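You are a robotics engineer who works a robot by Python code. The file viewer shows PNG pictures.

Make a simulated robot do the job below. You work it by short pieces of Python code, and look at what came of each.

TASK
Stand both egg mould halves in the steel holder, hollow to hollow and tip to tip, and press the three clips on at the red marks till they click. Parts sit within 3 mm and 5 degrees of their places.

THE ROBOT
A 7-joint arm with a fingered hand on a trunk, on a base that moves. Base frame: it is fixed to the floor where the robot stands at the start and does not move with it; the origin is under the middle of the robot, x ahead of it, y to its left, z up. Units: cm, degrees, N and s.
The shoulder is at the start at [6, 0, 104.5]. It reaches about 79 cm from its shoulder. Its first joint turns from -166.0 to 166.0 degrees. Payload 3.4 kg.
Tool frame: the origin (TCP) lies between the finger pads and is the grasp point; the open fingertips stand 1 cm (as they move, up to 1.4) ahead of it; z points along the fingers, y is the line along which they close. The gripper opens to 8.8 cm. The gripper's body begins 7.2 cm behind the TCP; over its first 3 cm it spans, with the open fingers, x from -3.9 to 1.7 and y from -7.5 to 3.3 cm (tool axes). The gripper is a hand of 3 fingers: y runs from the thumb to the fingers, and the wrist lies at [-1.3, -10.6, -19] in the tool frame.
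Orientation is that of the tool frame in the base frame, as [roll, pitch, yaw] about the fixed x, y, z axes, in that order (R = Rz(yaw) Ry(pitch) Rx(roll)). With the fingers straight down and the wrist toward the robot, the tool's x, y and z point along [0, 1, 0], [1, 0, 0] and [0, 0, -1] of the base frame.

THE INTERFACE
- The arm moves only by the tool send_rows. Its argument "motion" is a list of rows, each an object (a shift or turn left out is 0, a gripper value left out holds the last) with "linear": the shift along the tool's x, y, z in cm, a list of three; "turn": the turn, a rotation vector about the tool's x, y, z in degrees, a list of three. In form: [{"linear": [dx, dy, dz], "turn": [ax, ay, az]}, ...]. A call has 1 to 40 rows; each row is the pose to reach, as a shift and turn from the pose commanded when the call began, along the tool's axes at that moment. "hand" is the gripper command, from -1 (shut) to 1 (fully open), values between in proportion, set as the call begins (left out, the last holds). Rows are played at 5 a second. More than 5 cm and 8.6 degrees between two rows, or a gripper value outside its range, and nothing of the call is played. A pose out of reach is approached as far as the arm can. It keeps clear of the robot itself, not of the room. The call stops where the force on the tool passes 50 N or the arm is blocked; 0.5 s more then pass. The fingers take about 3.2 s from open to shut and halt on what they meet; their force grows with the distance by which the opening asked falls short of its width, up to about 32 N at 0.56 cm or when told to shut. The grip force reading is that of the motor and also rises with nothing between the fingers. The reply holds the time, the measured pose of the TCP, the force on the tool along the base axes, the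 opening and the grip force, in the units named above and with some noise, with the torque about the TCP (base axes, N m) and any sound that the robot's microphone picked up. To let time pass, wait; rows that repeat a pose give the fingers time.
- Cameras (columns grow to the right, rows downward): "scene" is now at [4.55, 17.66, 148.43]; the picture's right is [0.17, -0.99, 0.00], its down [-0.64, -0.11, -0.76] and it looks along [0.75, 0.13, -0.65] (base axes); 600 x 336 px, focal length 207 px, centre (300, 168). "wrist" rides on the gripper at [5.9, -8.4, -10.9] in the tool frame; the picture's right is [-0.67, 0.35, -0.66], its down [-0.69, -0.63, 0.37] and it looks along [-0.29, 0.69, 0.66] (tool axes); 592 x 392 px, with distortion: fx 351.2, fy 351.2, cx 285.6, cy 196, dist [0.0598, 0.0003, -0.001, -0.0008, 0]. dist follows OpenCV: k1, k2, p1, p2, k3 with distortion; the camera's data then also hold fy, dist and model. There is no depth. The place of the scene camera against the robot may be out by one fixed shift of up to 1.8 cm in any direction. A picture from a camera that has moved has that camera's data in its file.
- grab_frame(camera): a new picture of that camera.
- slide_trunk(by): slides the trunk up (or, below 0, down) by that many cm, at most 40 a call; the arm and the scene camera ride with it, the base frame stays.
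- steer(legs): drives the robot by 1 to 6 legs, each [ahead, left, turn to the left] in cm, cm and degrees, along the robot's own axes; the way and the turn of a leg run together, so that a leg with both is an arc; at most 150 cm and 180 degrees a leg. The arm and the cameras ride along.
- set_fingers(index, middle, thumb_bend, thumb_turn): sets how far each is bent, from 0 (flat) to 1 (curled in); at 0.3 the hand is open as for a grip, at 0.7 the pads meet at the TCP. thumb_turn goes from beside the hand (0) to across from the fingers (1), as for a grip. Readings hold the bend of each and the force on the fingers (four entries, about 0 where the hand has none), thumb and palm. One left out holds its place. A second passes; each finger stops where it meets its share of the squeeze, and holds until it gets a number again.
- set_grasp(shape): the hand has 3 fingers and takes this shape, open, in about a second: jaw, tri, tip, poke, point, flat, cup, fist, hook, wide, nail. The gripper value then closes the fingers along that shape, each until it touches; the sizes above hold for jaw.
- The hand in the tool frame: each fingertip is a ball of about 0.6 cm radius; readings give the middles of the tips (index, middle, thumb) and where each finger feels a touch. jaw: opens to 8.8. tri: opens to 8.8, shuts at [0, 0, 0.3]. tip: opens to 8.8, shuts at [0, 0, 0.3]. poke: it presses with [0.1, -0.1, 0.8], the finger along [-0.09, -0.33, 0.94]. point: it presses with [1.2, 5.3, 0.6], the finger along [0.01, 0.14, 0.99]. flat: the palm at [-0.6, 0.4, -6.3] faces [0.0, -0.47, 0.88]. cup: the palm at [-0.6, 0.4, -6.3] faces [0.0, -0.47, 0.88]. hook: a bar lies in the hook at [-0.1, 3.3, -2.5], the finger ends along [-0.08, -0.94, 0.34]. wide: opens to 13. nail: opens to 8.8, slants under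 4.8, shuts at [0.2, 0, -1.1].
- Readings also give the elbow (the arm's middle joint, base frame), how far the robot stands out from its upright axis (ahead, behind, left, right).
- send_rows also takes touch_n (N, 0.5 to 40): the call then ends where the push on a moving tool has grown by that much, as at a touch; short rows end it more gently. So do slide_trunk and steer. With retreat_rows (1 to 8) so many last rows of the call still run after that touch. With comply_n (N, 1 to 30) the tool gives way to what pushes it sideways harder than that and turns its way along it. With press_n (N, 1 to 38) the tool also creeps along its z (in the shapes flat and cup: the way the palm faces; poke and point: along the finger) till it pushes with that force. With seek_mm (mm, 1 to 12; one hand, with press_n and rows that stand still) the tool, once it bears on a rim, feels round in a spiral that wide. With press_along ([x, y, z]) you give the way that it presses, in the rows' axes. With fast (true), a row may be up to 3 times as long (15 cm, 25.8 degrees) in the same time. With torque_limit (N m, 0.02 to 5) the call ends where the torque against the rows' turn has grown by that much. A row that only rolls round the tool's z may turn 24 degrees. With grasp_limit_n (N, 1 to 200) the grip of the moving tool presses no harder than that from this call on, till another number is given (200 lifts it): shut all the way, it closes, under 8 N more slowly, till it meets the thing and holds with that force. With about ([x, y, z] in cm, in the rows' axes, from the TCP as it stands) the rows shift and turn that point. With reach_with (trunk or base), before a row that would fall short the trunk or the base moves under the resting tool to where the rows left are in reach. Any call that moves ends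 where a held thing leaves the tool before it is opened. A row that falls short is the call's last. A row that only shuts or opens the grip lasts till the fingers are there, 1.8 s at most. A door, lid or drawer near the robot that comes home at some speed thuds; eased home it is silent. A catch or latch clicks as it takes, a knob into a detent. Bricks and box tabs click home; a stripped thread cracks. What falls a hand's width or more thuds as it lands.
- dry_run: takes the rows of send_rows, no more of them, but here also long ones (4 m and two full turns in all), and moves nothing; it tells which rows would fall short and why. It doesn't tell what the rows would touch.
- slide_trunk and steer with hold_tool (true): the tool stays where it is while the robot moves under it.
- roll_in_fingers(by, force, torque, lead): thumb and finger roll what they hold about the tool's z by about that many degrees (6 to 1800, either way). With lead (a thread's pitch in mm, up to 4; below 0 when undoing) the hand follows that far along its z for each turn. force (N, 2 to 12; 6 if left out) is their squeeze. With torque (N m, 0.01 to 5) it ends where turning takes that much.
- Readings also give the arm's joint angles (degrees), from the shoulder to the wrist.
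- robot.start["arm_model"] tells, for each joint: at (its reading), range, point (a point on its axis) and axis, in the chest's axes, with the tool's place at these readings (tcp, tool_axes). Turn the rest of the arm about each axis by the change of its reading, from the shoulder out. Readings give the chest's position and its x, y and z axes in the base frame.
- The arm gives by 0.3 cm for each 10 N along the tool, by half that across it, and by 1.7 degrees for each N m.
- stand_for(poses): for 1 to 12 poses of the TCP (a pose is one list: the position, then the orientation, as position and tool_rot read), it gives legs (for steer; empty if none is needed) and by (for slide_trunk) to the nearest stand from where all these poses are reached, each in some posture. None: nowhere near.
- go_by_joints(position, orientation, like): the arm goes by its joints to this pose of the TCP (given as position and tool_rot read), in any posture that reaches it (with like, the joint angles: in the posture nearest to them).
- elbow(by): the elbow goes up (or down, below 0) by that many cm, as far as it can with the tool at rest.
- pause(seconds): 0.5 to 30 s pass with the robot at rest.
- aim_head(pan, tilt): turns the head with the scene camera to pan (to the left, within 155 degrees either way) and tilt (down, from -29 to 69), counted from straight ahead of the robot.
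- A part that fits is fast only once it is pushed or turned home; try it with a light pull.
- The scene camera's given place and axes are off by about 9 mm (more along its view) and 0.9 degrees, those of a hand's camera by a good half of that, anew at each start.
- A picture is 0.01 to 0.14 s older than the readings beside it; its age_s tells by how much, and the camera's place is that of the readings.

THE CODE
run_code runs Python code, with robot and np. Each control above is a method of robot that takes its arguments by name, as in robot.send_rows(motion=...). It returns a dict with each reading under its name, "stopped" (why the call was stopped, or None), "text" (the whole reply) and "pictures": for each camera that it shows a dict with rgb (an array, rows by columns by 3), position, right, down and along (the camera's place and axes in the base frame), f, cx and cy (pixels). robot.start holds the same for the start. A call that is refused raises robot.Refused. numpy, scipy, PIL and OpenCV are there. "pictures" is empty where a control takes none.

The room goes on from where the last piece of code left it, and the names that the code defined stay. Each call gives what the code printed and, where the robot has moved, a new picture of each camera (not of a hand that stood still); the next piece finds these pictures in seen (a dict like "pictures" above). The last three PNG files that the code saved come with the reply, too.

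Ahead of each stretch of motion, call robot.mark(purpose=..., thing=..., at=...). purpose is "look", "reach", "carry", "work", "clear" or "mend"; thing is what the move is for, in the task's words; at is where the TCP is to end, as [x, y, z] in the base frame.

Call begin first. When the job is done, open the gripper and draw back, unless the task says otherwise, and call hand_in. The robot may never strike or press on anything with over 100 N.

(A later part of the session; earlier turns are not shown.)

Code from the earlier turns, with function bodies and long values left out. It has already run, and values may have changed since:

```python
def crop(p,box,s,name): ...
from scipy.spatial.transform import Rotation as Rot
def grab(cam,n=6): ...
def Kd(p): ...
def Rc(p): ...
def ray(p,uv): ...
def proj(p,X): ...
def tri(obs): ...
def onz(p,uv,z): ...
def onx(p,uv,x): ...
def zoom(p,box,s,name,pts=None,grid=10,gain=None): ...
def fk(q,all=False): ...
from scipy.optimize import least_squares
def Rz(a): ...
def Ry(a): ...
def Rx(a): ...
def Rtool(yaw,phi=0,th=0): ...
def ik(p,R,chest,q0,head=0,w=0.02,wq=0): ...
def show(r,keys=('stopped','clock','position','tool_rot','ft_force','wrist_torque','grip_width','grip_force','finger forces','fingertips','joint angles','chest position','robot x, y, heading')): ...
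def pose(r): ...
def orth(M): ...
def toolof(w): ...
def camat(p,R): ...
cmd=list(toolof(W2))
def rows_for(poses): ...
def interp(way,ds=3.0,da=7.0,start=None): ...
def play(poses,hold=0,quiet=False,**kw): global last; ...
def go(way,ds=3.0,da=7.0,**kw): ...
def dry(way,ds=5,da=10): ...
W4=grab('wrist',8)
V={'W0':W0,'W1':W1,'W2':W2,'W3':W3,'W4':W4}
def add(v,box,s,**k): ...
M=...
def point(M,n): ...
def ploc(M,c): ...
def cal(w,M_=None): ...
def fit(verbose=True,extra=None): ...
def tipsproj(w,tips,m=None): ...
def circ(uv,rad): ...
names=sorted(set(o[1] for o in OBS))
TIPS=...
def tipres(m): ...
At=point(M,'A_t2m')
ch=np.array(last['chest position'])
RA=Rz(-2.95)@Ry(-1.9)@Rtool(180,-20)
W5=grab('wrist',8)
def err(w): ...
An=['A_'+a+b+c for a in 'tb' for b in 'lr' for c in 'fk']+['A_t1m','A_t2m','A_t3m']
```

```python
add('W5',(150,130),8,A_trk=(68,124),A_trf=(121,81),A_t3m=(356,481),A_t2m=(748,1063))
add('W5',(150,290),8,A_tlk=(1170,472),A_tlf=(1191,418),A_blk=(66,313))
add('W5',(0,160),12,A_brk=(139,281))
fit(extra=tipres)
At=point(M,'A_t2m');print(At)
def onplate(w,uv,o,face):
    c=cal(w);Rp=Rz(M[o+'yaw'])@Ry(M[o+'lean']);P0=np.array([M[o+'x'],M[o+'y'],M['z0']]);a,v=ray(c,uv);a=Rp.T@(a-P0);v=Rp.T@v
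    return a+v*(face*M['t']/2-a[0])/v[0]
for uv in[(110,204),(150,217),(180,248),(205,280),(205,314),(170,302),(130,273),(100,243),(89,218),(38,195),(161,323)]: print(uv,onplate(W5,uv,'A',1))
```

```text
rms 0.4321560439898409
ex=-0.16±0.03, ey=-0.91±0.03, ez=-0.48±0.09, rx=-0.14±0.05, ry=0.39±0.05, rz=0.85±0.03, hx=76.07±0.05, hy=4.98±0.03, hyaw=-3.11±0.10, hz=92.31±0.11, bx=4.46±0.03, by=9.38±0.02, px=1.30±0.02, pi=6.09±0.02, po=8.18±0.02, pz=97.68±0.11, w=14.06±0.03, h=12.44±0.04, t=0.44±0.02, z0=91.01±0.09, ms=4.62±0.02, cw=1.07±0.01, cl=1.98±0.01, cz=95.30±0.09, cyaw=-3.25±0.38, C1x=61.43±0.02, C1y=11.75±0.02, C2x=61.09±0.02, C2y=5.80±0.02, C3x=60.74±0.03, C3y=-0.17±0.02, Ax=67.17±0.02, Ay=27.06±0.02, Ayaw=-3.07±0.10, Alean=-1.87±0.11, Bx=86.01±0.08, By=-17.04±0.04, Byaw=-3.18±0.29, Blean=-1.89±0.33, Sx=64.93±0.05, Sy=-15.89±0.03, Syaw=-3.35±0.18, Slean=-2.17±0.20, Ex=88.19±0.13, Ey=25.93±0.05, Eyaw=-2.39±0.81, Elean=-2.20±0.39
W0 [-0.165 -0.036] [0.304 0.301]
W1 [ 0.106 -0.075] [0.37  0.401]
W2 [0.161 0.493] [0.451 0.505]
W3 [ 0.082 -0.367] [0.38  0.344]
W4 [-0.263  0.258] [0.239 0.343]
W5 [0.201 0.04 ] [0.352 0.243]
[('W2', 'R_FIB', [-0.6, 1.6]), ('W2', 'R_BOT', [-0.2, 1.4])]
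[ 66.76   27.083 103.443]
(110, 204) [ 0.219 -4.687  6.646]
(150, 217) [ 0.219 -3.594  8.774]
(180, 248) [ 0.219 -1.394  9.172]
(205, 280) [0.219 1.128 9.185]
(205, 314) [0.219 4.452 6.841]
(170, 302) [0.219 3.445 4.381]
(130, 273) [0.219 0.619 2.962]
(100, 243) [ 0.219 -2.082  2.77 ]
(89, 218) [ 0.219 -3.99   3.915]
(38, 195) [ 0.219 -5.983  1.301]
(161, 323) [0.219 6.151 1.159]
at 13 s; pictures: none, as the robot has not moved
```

```python
def sync(w): cmd[0],cmd[1]=toolof(w)
sync(W5)
RA=Rz(-3.07)@Ry(-1.87)@Rtool(180,-20)
GA=At+[0.0,-0.2,-1.0]
robot.mark(purpose='reach',thing='near left egg mould half',at=GA.tolist())
r=go([(GA,RA)],ds=1.0)
W6=grab('wrist',6);err(W6)
r=play([(GA,RA)],hand=-1);print(r['text'])
W7=grab('wrist',8);err(W7)
zoom(W6,(0,60,400,392),3,'a.png',grid=20,pts=proj(cal(W6),[point(M,n) for n in An]))
zoom(W7,(0,60,400,392),3,'b.png',grid=20,pts=proj(cal(W7),[point(M,n) for n in An]))
```

```text
stopped: None; clock: 14.3; position: [66.78, 26.87, 102.66]; tool_rot: [-178.0, 20.1, -92.4]; ft_force: [0.1, 0.7, 0.3]; wrist_torque: [0.01, 0.01, -0.02]; grip_width: 2.94; grip_force: 0.0; finger forces: [0.1, 0.0, 0.0, 0.0, 0.1, 0.0]; fingertips: [[0.48, 2.26, 0.43], [-0.94, 1.99, 0.25], [0.03, -2.17, 0.28]]; joint angles: [-10.7, 53.5, 17.3, 49.0, 17.3, 103.7, -159.6]; chest position: [19.3, 4.01, 111.05]; robot x, y, heading: [19.01, 3.94, -0.1]
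  EXTRA joints allow a turn about the tool's z of [160.0, -20.0]
tool [ 66.682  26.893 102.727] minus cmd [-0.077  0.01   0.284] rot(base) [ 0.123 -0.067 -0.008]
stopped: None; clock: 15.9; position: [66.77, 26.89, 102.66]; tool_rot: [-178.0, 20.1, -92.4]; ft_force: [-1.0, 0.3, 0.0]; wrist_torque: [-0.01, 0.07, -0.06]; grip_width: 0.0; grip_force: 32.1; finger forces: [19.2, 8.2, 0.0, 0.0, 27.0, 0.0]; fingertips: [[0.54, 0.36, 0.35], [-0.76, 0.43, 0.2], [0.1, -0.69, 0.17]]; joint angles: [-10.7, 53.5, 17.3, 49.1, 17.3, 103.7, -159.5]; chest position: [19.29, 4.02, 111.05]; robot x, y, heading: [19.01, 3.94, -0.1]
  EXTRA mean force [-0.07, -0.16, 0.05]
  EXTRA touch [[0.54, -0.04, 0.43], [-0.63, -0.04, 0.22], [0.1, -0.35, 0.12]]
  EXTRA joints allow a turn about the tool's z of [160.0, -20.0]
clock: 15.9
position: [66.77, 26.89, 102.66]
tool_rot: [-178.0, 20.1, -92.4]
ft_force: [-1.0, 0.3, 0.0]
mean force: [-0.07, -0.16, 0.05]
wrist_torque: [-0.01, 0.07, -0.06]
grip_width: 0.0
grip_force: 32.1
shape: jaw
bend: [0.69, 0.71, 0.7, 1.0]
finger forces: [19.2, 8.2, 0.0, 0.0, 27.0, 0.0]
fingertips: [[0.54, 0.36, 0.35], [-0.76, 0.43, 0.2], [0.1, -0.69, 0.17]]
touch: [[0.54, -0.04, 0.43], [-0.63, -0.04, 0.22], [0.1, -0.35, 0.12]]
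joint angles: [-10.7, 53.5, 17.3, 49.1, 17.3, 103.7, -159.5]
elbow: [47.53, 9.2, 123.87]
joints allow a turn about the tool's z of: [160.0, -20.0]
trunk travel left (down, up): [-58.4, 0.6]
robot x, y, heading: [19.01, 3.94, -0.1]
stands out: [62.7, 25.9, 25.8, 25.8]
chest position: [19.29, 4.02, 111.05]
chest axes: [[1.0, -0.0011, -0.0001], [0.0011, 1.0, -0.0009], [0.0001, 0.0009, 1.0]]
head pan, tilt: [-10.0, 53.9]
tool [ 66.669  26.907 102.727] minus cmd [-0.091  0.024  0.283] rot(base) [ 0.121 -0.071 -0.041]
at 16 s; pictures: scene, wrist, a.png, b.png
```

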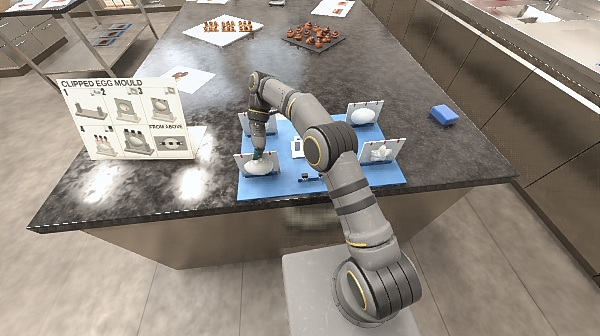

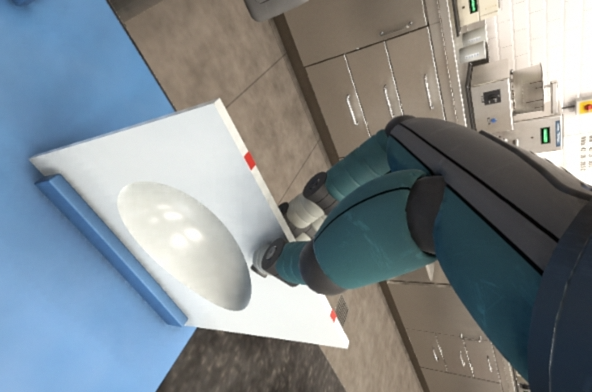

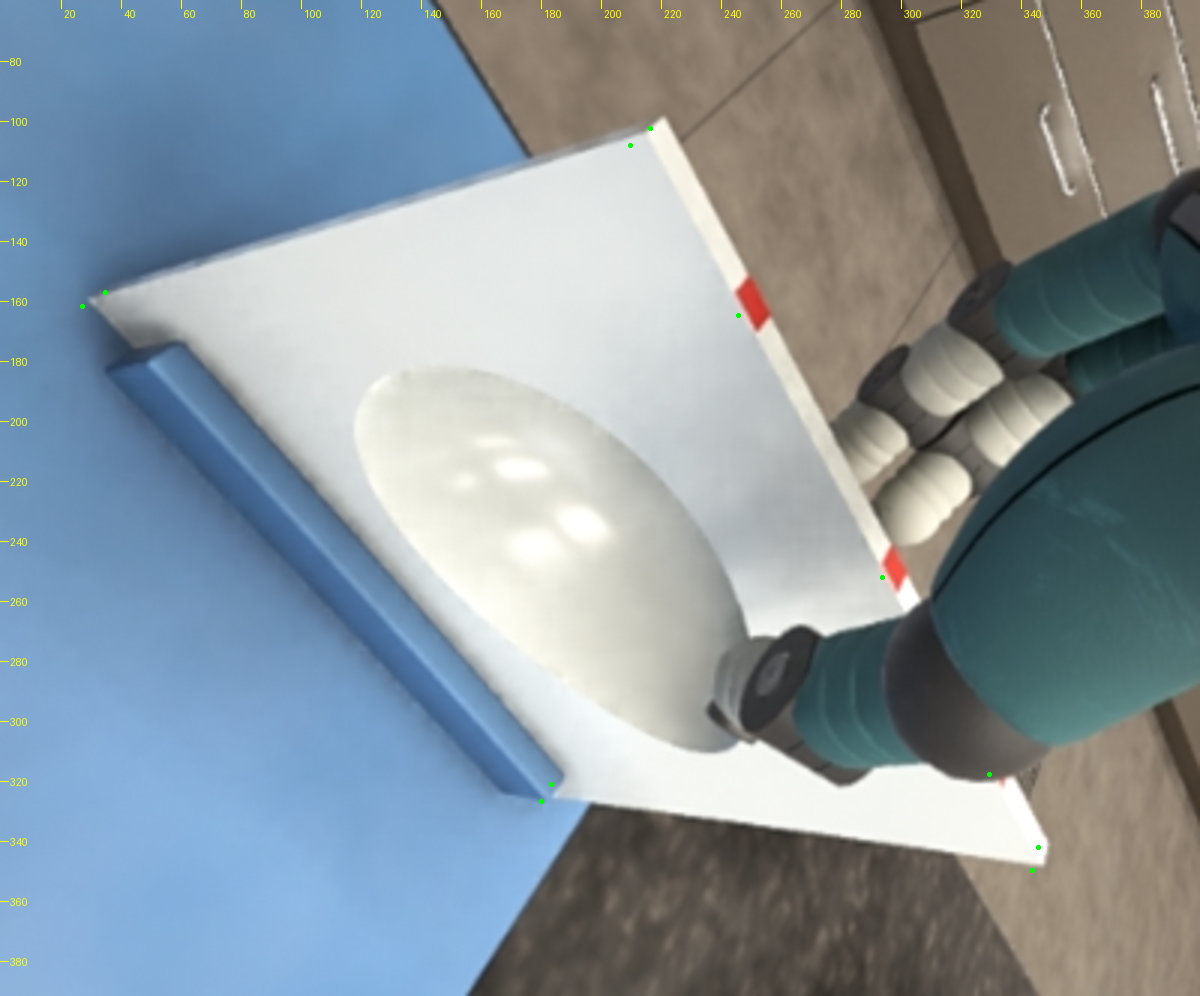

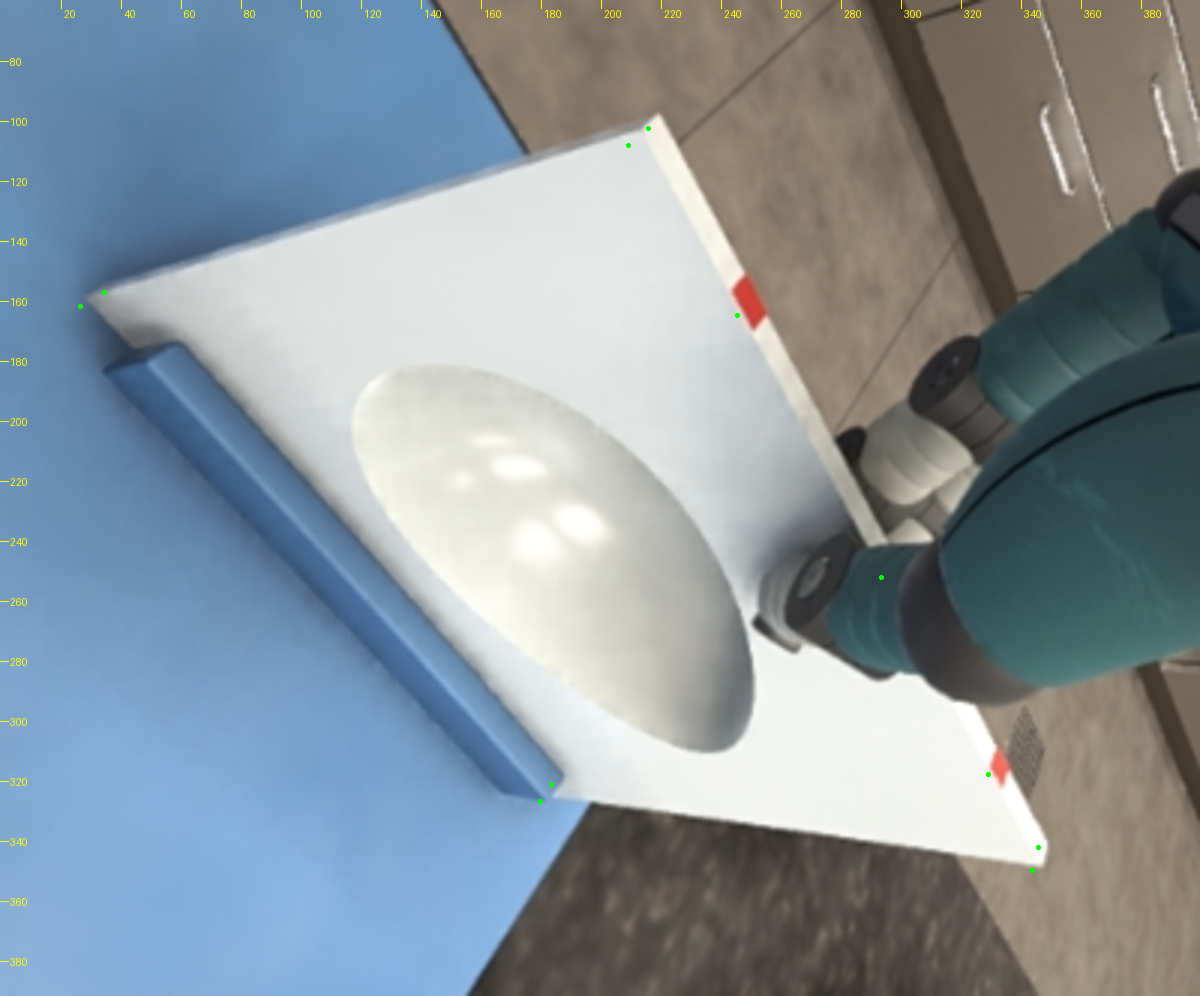

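```python
from scipy.ndimage import map_coordinates
def edgepts(w,A,B,n=30,rng=4,f0=.04,f1=.96,minc=6):
    img=w['rgb'].astype(float);out=[]
    for s in np.linspace(f0,f1,n):
        X=A+(B-A)*s;u,u2=proj(w,[X,X+(B-A)*1e-3]);t=(u2-u)/np.linalg.norm(u2-u);nn=np.array([-t[1],t[0]])
        if not(4<u[0]<img.shape[1]-5 and 4<u[1]<img.shape[0]-5):continue
        d=np.arange(-rng-1,rng+1.01,.25);P=u+d[:,None]*nn
        pr=np.mean([np.stack([map_coordinates(img[...,c],[P[:,1]+k*t[1],P[:,0]+k*t[0]],order=1,mode='nearest') for c in range(3)],1) for k in(-1,0,1)],0)
        g=np.linalg.norm(pr[4:]-pr[:-4],axis=1);dd=d[2:-2];i=np.argmax(g)
        if g[i]<minc or i<3 or i>len(g)-4:continue
        ww=np.clip(g[i-3:i+4]-g[i]*.5,0,None);out.append((s,u+nn*(ww@dd[i-3:i+4]/ww.sum()),nn))
    return out
def fitpose(w,p,R,edges,corners=None,its=(3,2,1.5),prior=None):
    def tf(x): return p+x[:3],Rot.from_rotvec(x[3:],degrees=True).as_matrix()@R
    x=np.zeros(6)
    if corners:
        L=np.array([c[0] for c in corners]);U=np.array([c[1] for c in corners])
        x=least_squares(lambda x:np.r_[(proj(w,tf(x)[0]+L@tf(x)[1].T)-U).ravel(),x*.05],x).x
    for rng in its:
        a,B=tf(x);L=[];U=[];N=[]
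        for e in edges:
            for s,u,nn in edgepts(w,a+B@e[0],a+B@e[1],rng=rng,**(e[2] if len(e)>2 else {})): L.append(e[0]+(e[1]-e[0])*s);U.append(u);N.append(nn)
        L,U,N=map(np.array,(L,U,N))
        s=least_squares(lambda x:np.r_[((proj(w,tf(x)[0]+L@tf(x)[1].T)-U)*N).sum(1),x*.02,prior(*tf(x)) if prior else []],x,loss='cauchy',f_scale=.4);x=s.x
    print('n',len(L),'med',np.median(np.abs(s.fun[:len(L)])).round(2))
    return (*tf(x),U)
def pl(c): return ploc(M,c)-[0,0,M['h']]
def z3(x,y,box=(0,60),s=3): return np.array([box[0]+x/s-.5,box[1]+y/s-.5])
M['t']=.41
EA=[(pl('trf'),pl('tlf'),dict(f1=.5)),(pl('trf'),pl('tlf'),dict(f0=.88,f1=.98,n=8)),(pl('trk'),pl('brk')),(pl('tlk'),pl('blk'),dict(f1=.85)),(pl('brk'),pl('blk'),dict(f0=.01,f1=.06,n=10))]
RpA=Rz(M['Ayaw'])@Ry(M['Alean'])
C6=[(pl('trf'),z3(665,116)),(pl('trk'),z3(646,134)),(pl('brk'),z3(88,301)),(pl('blk'),z3(552,797)),(pl('tlk'),z3(1044,865))]
for nm,w,c in(('W5',W5,None),('W6',W6,C6),('W7',W7,C6)):
    a,B,U=fitpose(cal(w),At,RpA,EA,c,its=(2,1.5));p,R=toolof(w)
    print(nm,a,Rot.from_matrix(B).as_euler('xyz',degrees=True),'in tool',R.T@(a-p))
zoom(W7,(0,60,400,392),3,'b.png',grid=20,pts=U)
```

```text
n 104 med 0.05
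W5 [ 66.783  27.081 103.45 ] [-0.177 -1.925 -3.058] in tool [-0.051  0.002  2.824]
n 102 med 0.07
W6 [ 66.703  27.013 103.674] [-0.109 -1.905 -2.983] in tool [-0.438 -0.046 -0.846]
n 102 med 0.05
W7 [ 66.74   26.964 103.692] [-0.048 -1.714 -2.961] in tool [-0.388 -0.101 -0.883]
at 16 s; pictures: b.png
```

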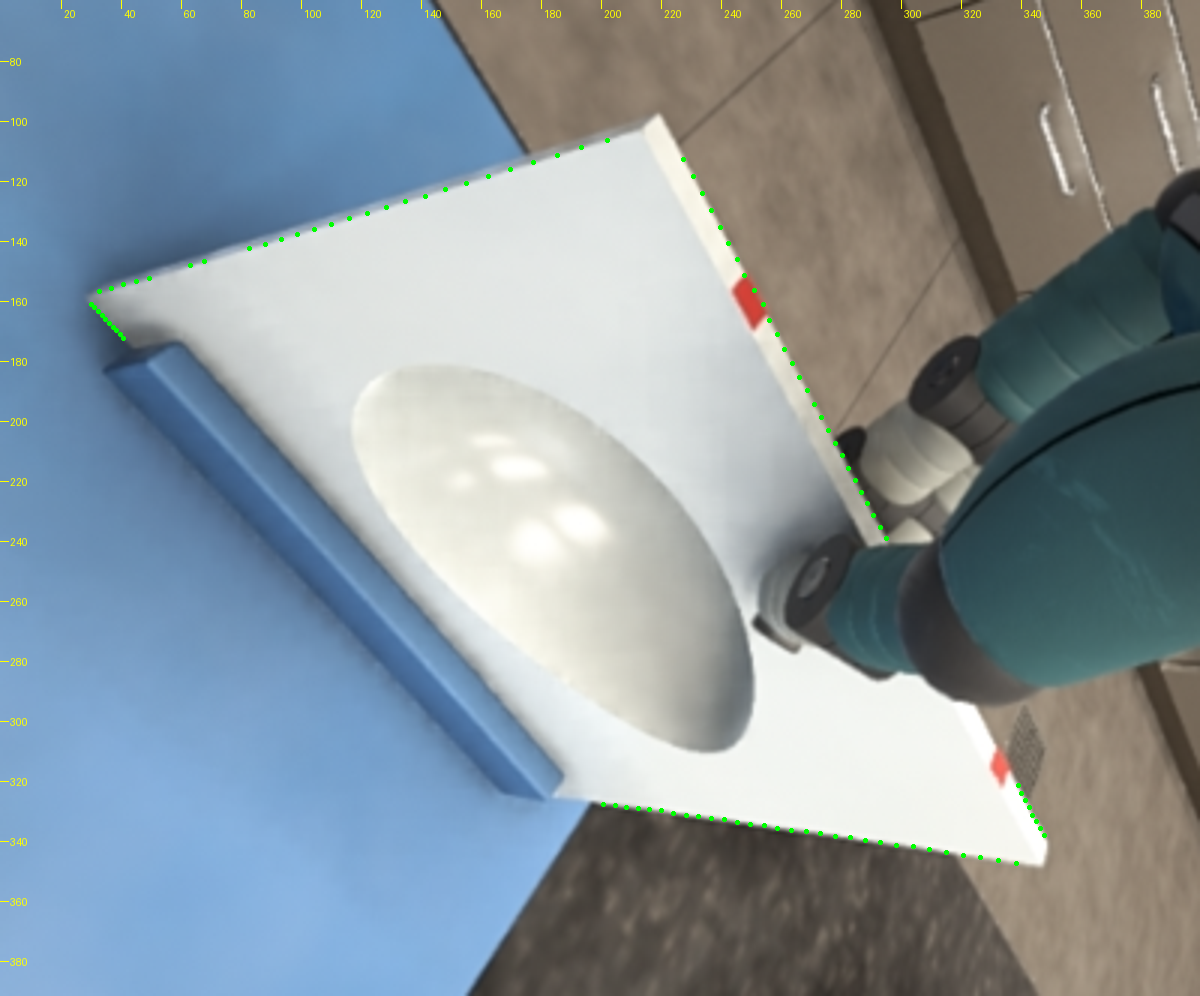

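```python
cmd[0]=cmd[0]+[-0.03,0,0.2]
p,R=toolof(W7);hp,hR=R.T@(a-p),R.T@B
def tool_for(Pp,Rp): 
    R=Rp@hR.T; return np.array(Pp)-R@hp,R
Hc=np.array([M['hx'],M['hy'],M['hz']]);RH=Rz(M['hyaw'])
above=tool_for(Hc+RH@[0.1,0,M['pz']-M['hz']+1.2+M['h']],RH@Rz(180))
way=[(cmd[0]+RpA@[0,0,3.2],RA),([65.8,23.5,109.5],Rtool(138,-20)),([67.5,14,112],Rtool(70,-20)),(above[0]+[-2,2,0.9],Rtool(14,-20)),above]
ps=interp(way[:1],1.1)+interp(way[1:],3,7,start=way[0]);print(len(ps),above[0])
print(robot.dry_run(motion=rows_for(ps))['text'])
```

```text
30 [ 76.272   5.031 110.35 ]
would fall short: row 30 (row 30: joint 6 at its end (1 is at the shoulder); short by 0.8 cm and 221.0 degrees; another posture of the arm reaches the last pose; with reach_with the robot looks for a place from which the rows are in reach)
fingertips at the last pose, as now bent (base frame): [[76.6, 5.4, 109.7], [76.6, 4.3, 110.2], [75.6, 5.2, 110.0]]
at 16 s; pictures: scene, wrist
```

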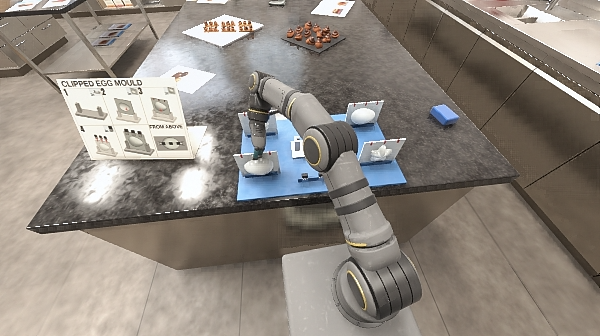

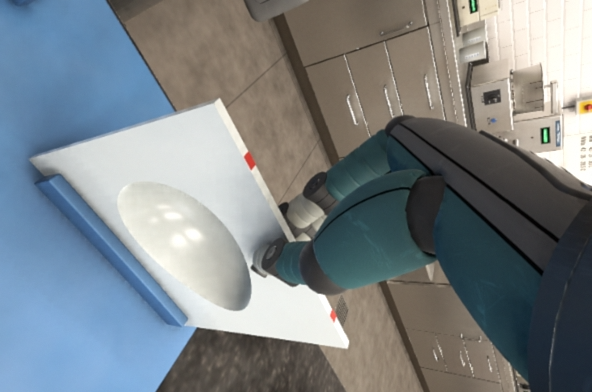

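```python
def rows_for(poses):
    p,R=cmd;out=[];prev=np.zeros(3)
    for a_,B_ in poses:
        v=Rot.from_matrix(R.T@B_).as_rotvec(degrees=True);n=np.linalg.norm(v)
        if n>90:
            v2=v*(n-360)/n
            if np.linalg.norm(v2-prev)<np.linalg.norm(v-prev): v=v2
        prev=v;out.append({'linear':(R.T@(np.array(a_)-p)).tolist(),'turn':v.tolist()})
    return out
t=robot.dry_run(motion=rows_for(ps))['text'];print(t)
if t.startswith('every'):
    robot.mark(purpose='carry',thing='first egg mould half',at=(above[0]-[0,0,6.5]).tolist())
    r=play(ps)
    W8=grab('wrist',8);S8=grab('scene',6);err(W8)
    Hn=[n for n in names if n[0] in 'HLR']
    zoom(W8,(0,60,400,392),3,'a.png',grid=20,pts=proj(cal(W8),[point(M,n) for n in Hn]))
```

```text
every row is in reach
fingertips at the last pose, as now bent (base frame): [[76.6, 5.4, 109.7], [76.6, 4.3, 110.2], [75.6, 5.2, 110.0]]
stopped: None; clock: 22.6; position: [76.38, 5.04, 110.37]; tool_rot: [-179.8, 19.9, 86.9]; ft_force: [0.2, 0.7, -0.2]; wrist_torque: [0.03, -0.01, -0.01]; grip_width: 0.0; grip_force: 32.4; finger forces: [19.1, 11.1, 0.0, 0.0, 30.0, 0.1]; fingertips: [[0.55, 0.1, 0.41], [-0.93, 0.48, 0.33], [-0.25, -0.56, 0.14]]; joint angles: [-9.0, 16.9, 0.7, 90.9, -35.7, 43.1, 26.1]; chest position: [19.27, 3.99, 111.05]; robot x, y, heading: [19.01, 3.94, -0.1]
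  EXTRA touch [[0.51, 0.02, 0.27], [-0.91, 0.18, 0.32], [-0.09, -0.29, 0.27]]
  EXTRA joints allow a turn about the tool's z of [100.0, -90.0]
tool [ 76.326   5.009 110.281] minus cmd [ 0.053 -0.023 -0.069] rot(base) [ 0.348 -0.072  0.116]
at 23 s; pictures: scene, wrist, a.png
```

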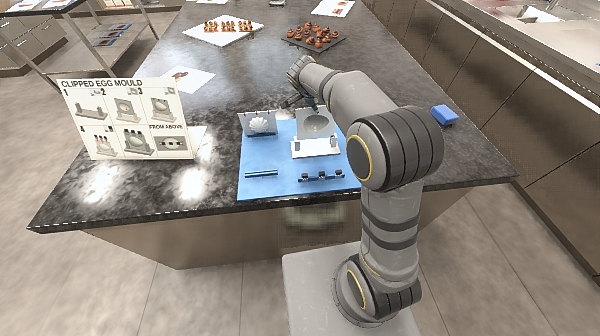

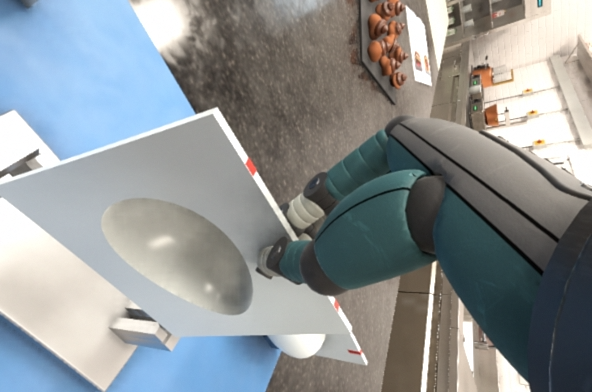

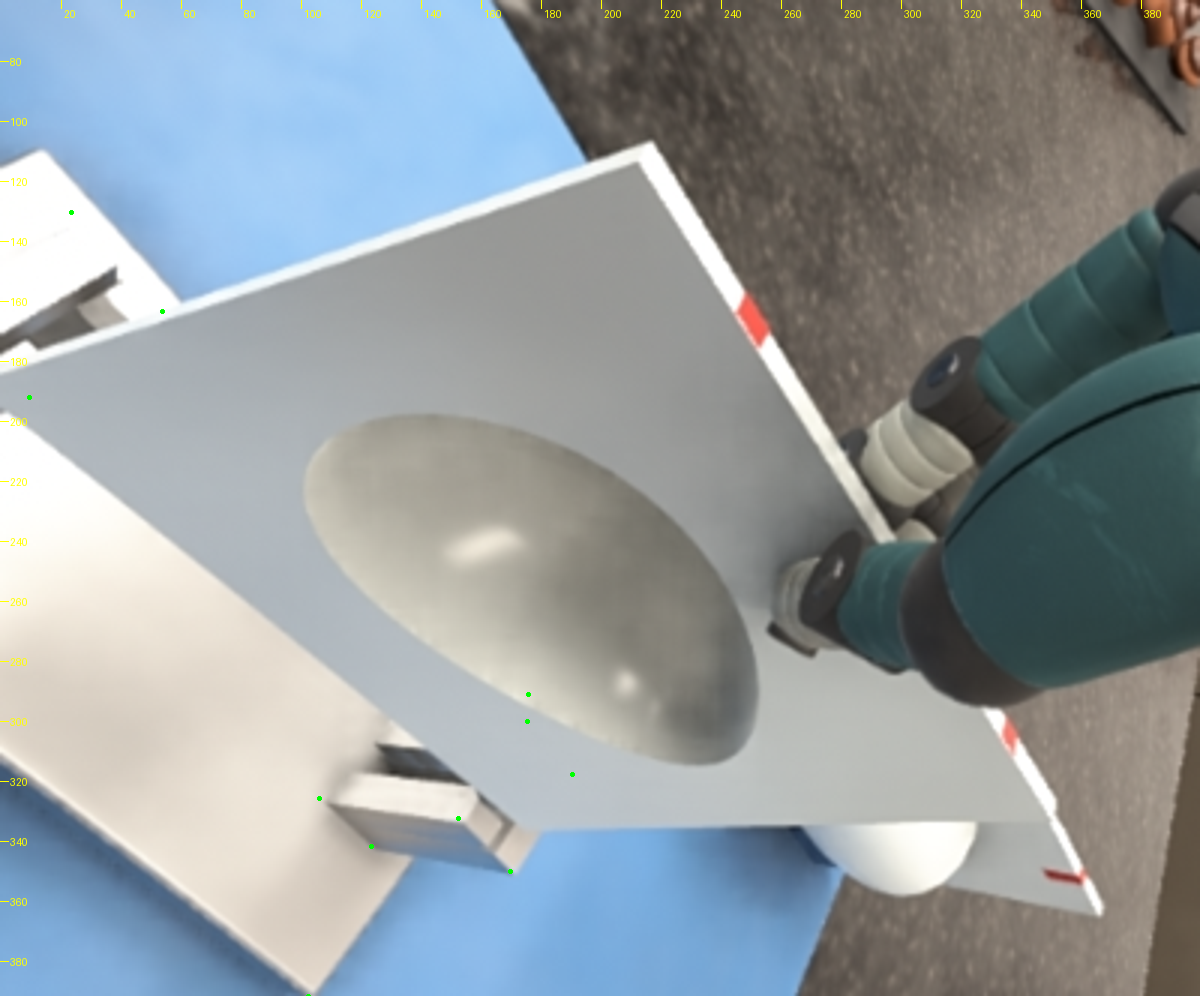

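```python
EA2=[(pl('trf'),pl('tlf'),dict(f1=.5)),(pl('trk'),pl('tlk'),dict(f1=.5)),(pl('trk'),pl('tlk'),dict(f0=.88,f1=.98,n=8)),(pl('trk'),pl('brk')),(pl('trf'),pl('brf'),dict(f1=.6)),(pl('tlk'),pl('blk')),(pl('brk'),pl('blk'))]
C8=[(pl('trf'),z3(653,141)),(pl('trk'),z3(637,162)),(pl('blk'),z3(523,831)),(pl('tlk'),z3(1050,821)),(pl('t3m'),z3(753,320)),(pl('brk'),z3(-25,383))]
p,R=toolof(W8)
a8,B8,U=fitpose(cal(W8),p+R@hp,R@hR,EA2,C8,its=(2,1.5))
print(a8,Rot.from_matrix(B8@Rz(180)).as_euler('xyz',degrees=True),'in tool',R.T@(a8-p),Rot.from_matrix(R.T@B8@hR.T).as_rotvec(degrees=True))
for c in('brm','blm','trm','tlm'):print(c,RH.T@(a8+B8@pl(c)-Hc))
zoom(W8,(0,60,400,392),3,'a.png',grid=20,pts=U)
zoom(W8,(90,280,200,392),9,'b.png')
zoom(S8,(270,80,370,170),10,'c.png')
```

```text
n 177 med 0.16
[ 76.508   4.783 111.199] [1.256 8.238 2.599] in tool [-0.514  0.192 -0.791] [ 5.966  0.459 -8.015]
brm [-2.03   6.912  6.736]
blm [-0.676 -7.077  6.431]
trm [-0.23   6.818 19.042]
tlm [ 1.124 -7.171 18.737]
at 23 s; pictures: a.png, b.png, c.png
```

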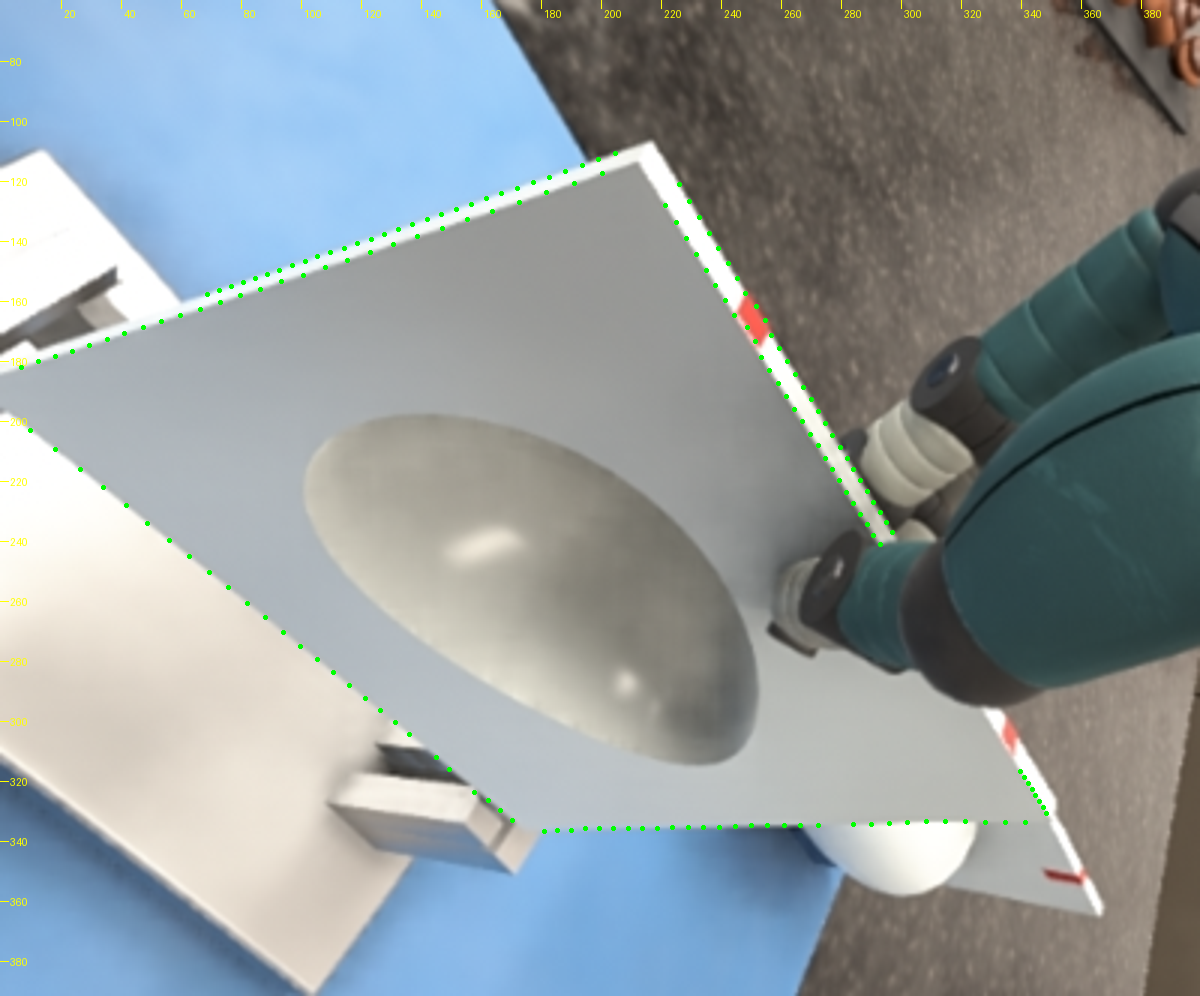

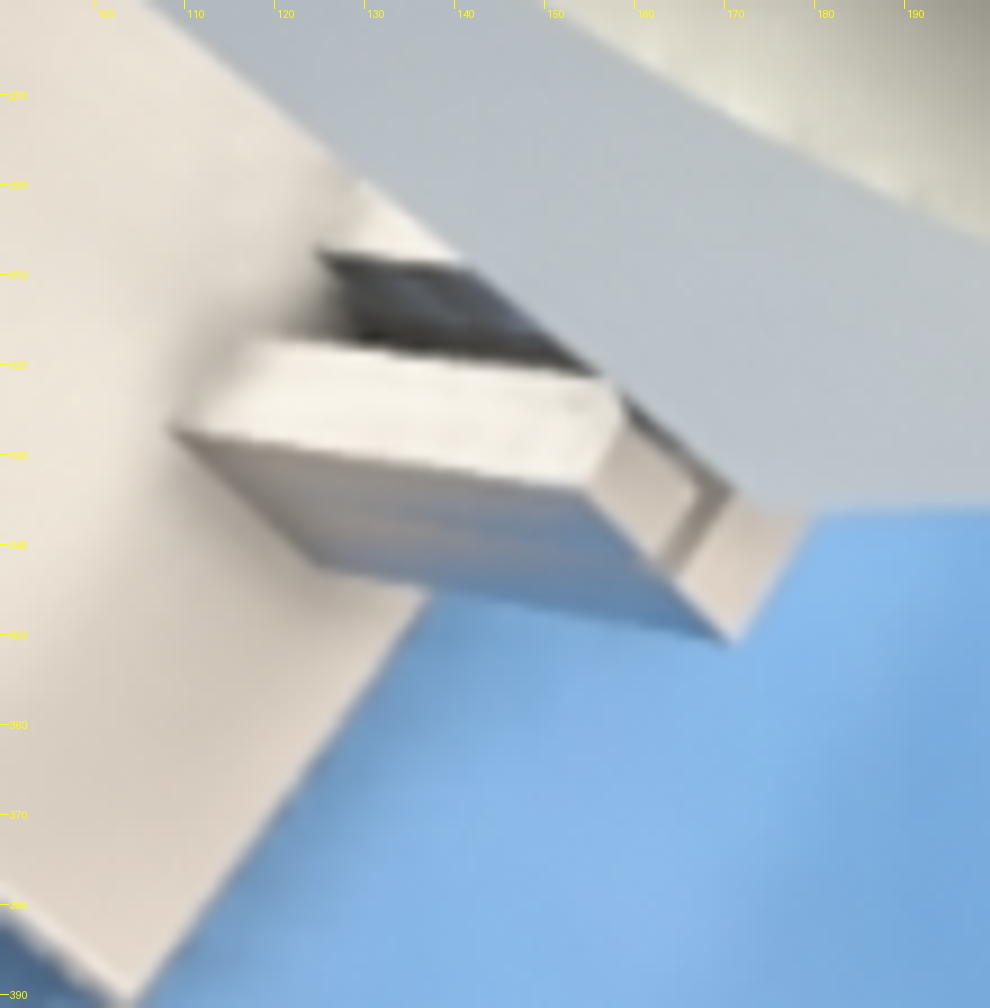

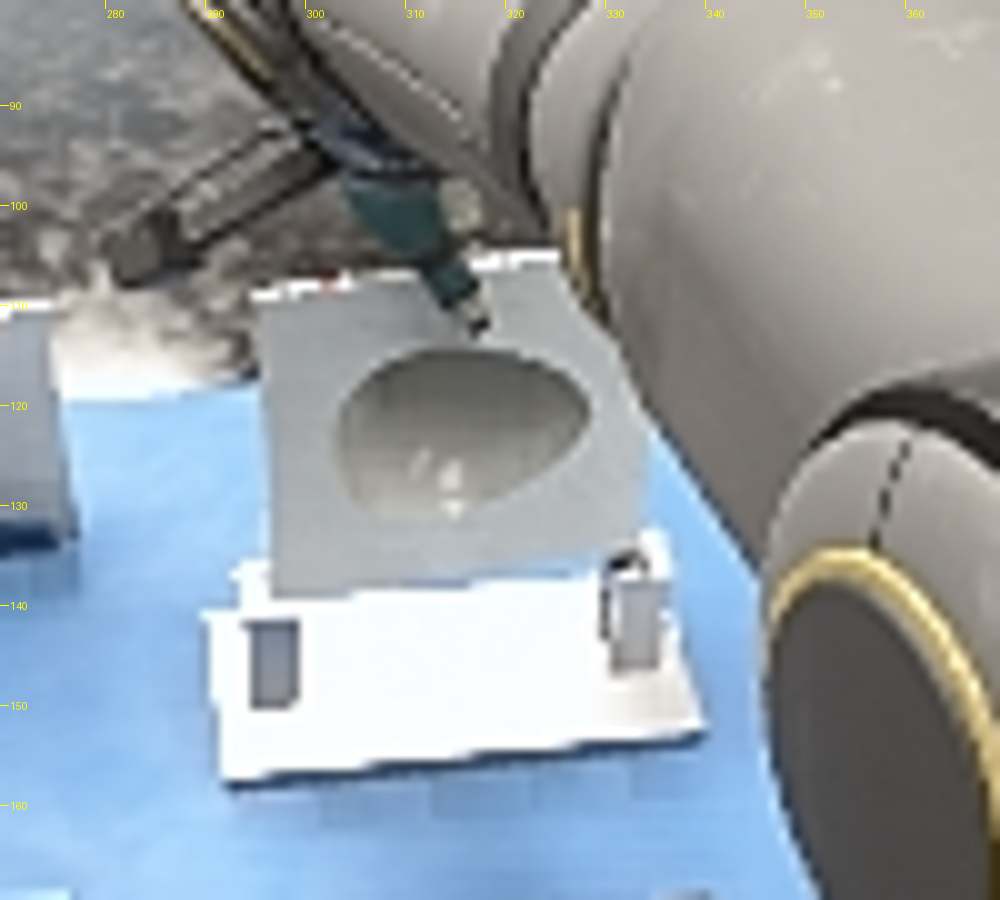

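```python
def show2(r):
    print('; '.join(f'{k}: {r[k]}' for k in ('stopped','clock','position','tool_rot','ft_force','mean force','wrist_torque','grip_width','grip_force','finger forces','fingertips','touch') if k in r))
    for k in r:
        if k not in robot.start and k not in('mean force','touch',"joints allow a turn about the tool's z of"): print('  EXTRA',k,r[k])
show=show2
r=play([tuple(cmd)],hold=2,grasp_limit_n=14)
W9=grab('wrist',8);err(W9)
zoom(W9,(0,60,400,392),3,'a.png',grid=20,pts=U)
```

```text
stopped: None; clock: 23.7; position: [76.37, 5.06, 110.37]; tool_rot: [-179.8, 19.8, 87.2]; ft_force: [0.3, 0.6, -1.6]; mean force: [0.03, -0.26, -1.08]; wrist_torque: [-0.02, -0.03, -0.05]; grip_width: 0.0; grip_force: 14.1; finger forces: [10.0, 6.9, 0.1, 0.0, 16.7, 0.0]; fingertips: [[0.64, 0.17, 0.25], [-0.81, 0.61, 0.37], [-0.22, -0.68, 0.14]]; touch: [[0.51, -0.08, 0.24], [-1.01, 0.3, 0.28], [-0.05, -0.4, 0.29]]
tool [ 76.32    5.018 110.274] minus cmd [ 0.048 -0.014 -0.076] rot(base) [ 0.341 -0.082  0.191]
at 24 s; pictures: scene, wrist, a.png
```

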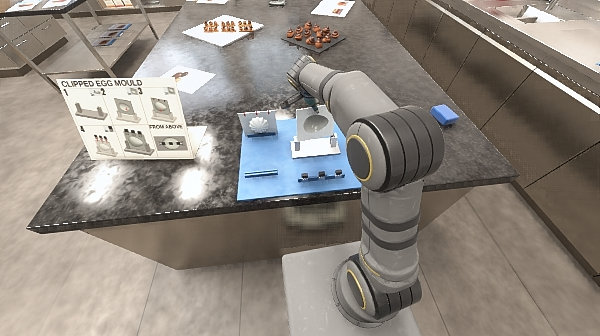

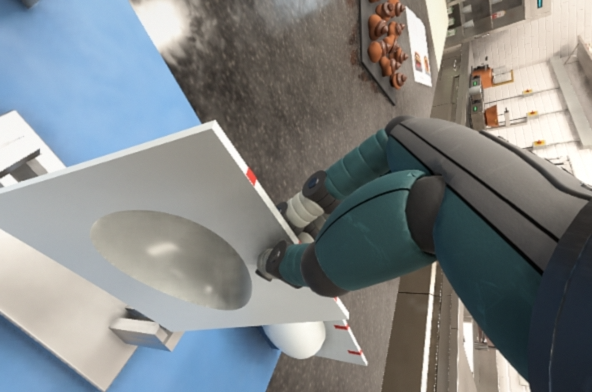

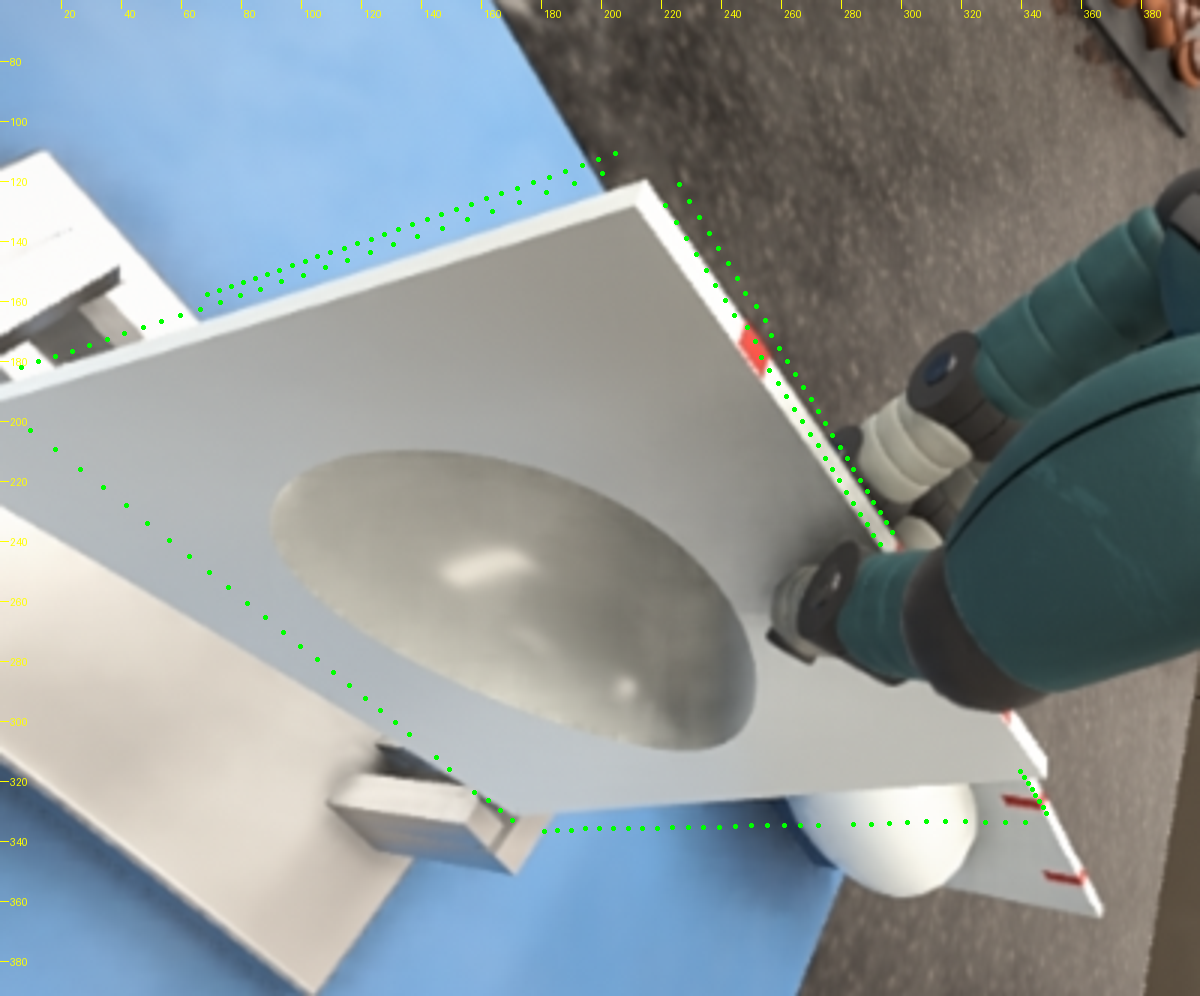

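```python
C9=[(pl('trf'),z3(646,179)),(pl('trk'),z3(636,205)),(pl('blk'),z3(510,816)),(pl('tlk'),z3(1046,778)),(pl('t3m'),z3(753,349)),(pl('brk'),z3(-118,436))]
def heldA(w,C=None,its=(3,2,1.5)):
    global hp,hR
    p,R=toolof(w)
    a,B,U=fitpose(cal(w),p+R@hp,R@hR,EA2,C,its=its)
    print('plate',a,Rot.from_matrix(B@Rz(180)).as_euler('xyz',degrees=True),'in tool',R.T@(a-p),'change',Rot.from_matrix(R.T@B@hR.T).as_rotvec(degrees=True))
    hp,hR=R.T@(a-p),R.T@B
    for c in('brm','blm','trm','tlm'):print(' ',c,RH.T@(a+B@pl(c)-Hc))
    return a,B,U
a9,B9,U=heldA(W9,C9)
r=robot.pause(seconds=1.0);show(r)
W10=grab('wrist',8)
a10,B10,U2=heldA(W10,its=(4,3,2,1.5))
zoom(W10,(0,60,400,392),3,'a.png',grid=20,pts=U)
```

```text
n 171 med 0.11
plate [ 76.517   4.757 111.196] [ 4.028 10.714  9.633] in tool [-0.548  0.208 -0.784] change [  6.35    2.414 -15.229]
  brm [-3.442  7.     7.181]
  blm [-0.528 -6.717  6.211]
  trm [-1.     6.657 19.372]
  tlm [ 1.914 -7.061 18.401]
stopped: None; clock: 24.7; position: [76.37, 5.06, 110.37]; tool_rot: [-179.8, 19.8, 87.2]; ft_force: [-0.5, -0.2, -0.9]; mean force: [-0.39, 0.26, -0.74]; wrist_torque: [-0.01, -0.01, -0.02]; grip_width: 0.0; grip_force: 14.0; finger forces: [10.2, 6.3, 0.0, 0.0, 16.4, 0.0]; fingertips: [[0.64, 0.17, 0.25], [-0.92, 0.64, 0.29], [-0.1, -0.74, 0.17]]; touch: [[0.58, -0.1, 0.23], [-1.01, 0.3, 0.26], [-0.1, -0.32, 0.4]]
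n 145 med 0.17
plate [ 76.611   4.553 111.074] [3.9   9.968 7.619] in tool [-0.693  0.313 -0.601] change [-0.035  0.037  2.132]
  brm [-2.93   6.937  7.014]
  blm [-0.482 -6.874  6.072]
  trm [-0.662  6.505 19.235]
  tlm [ 1.786 -7.305 18.293]
at 25 s; pictures: scene, wrist, a.png
```

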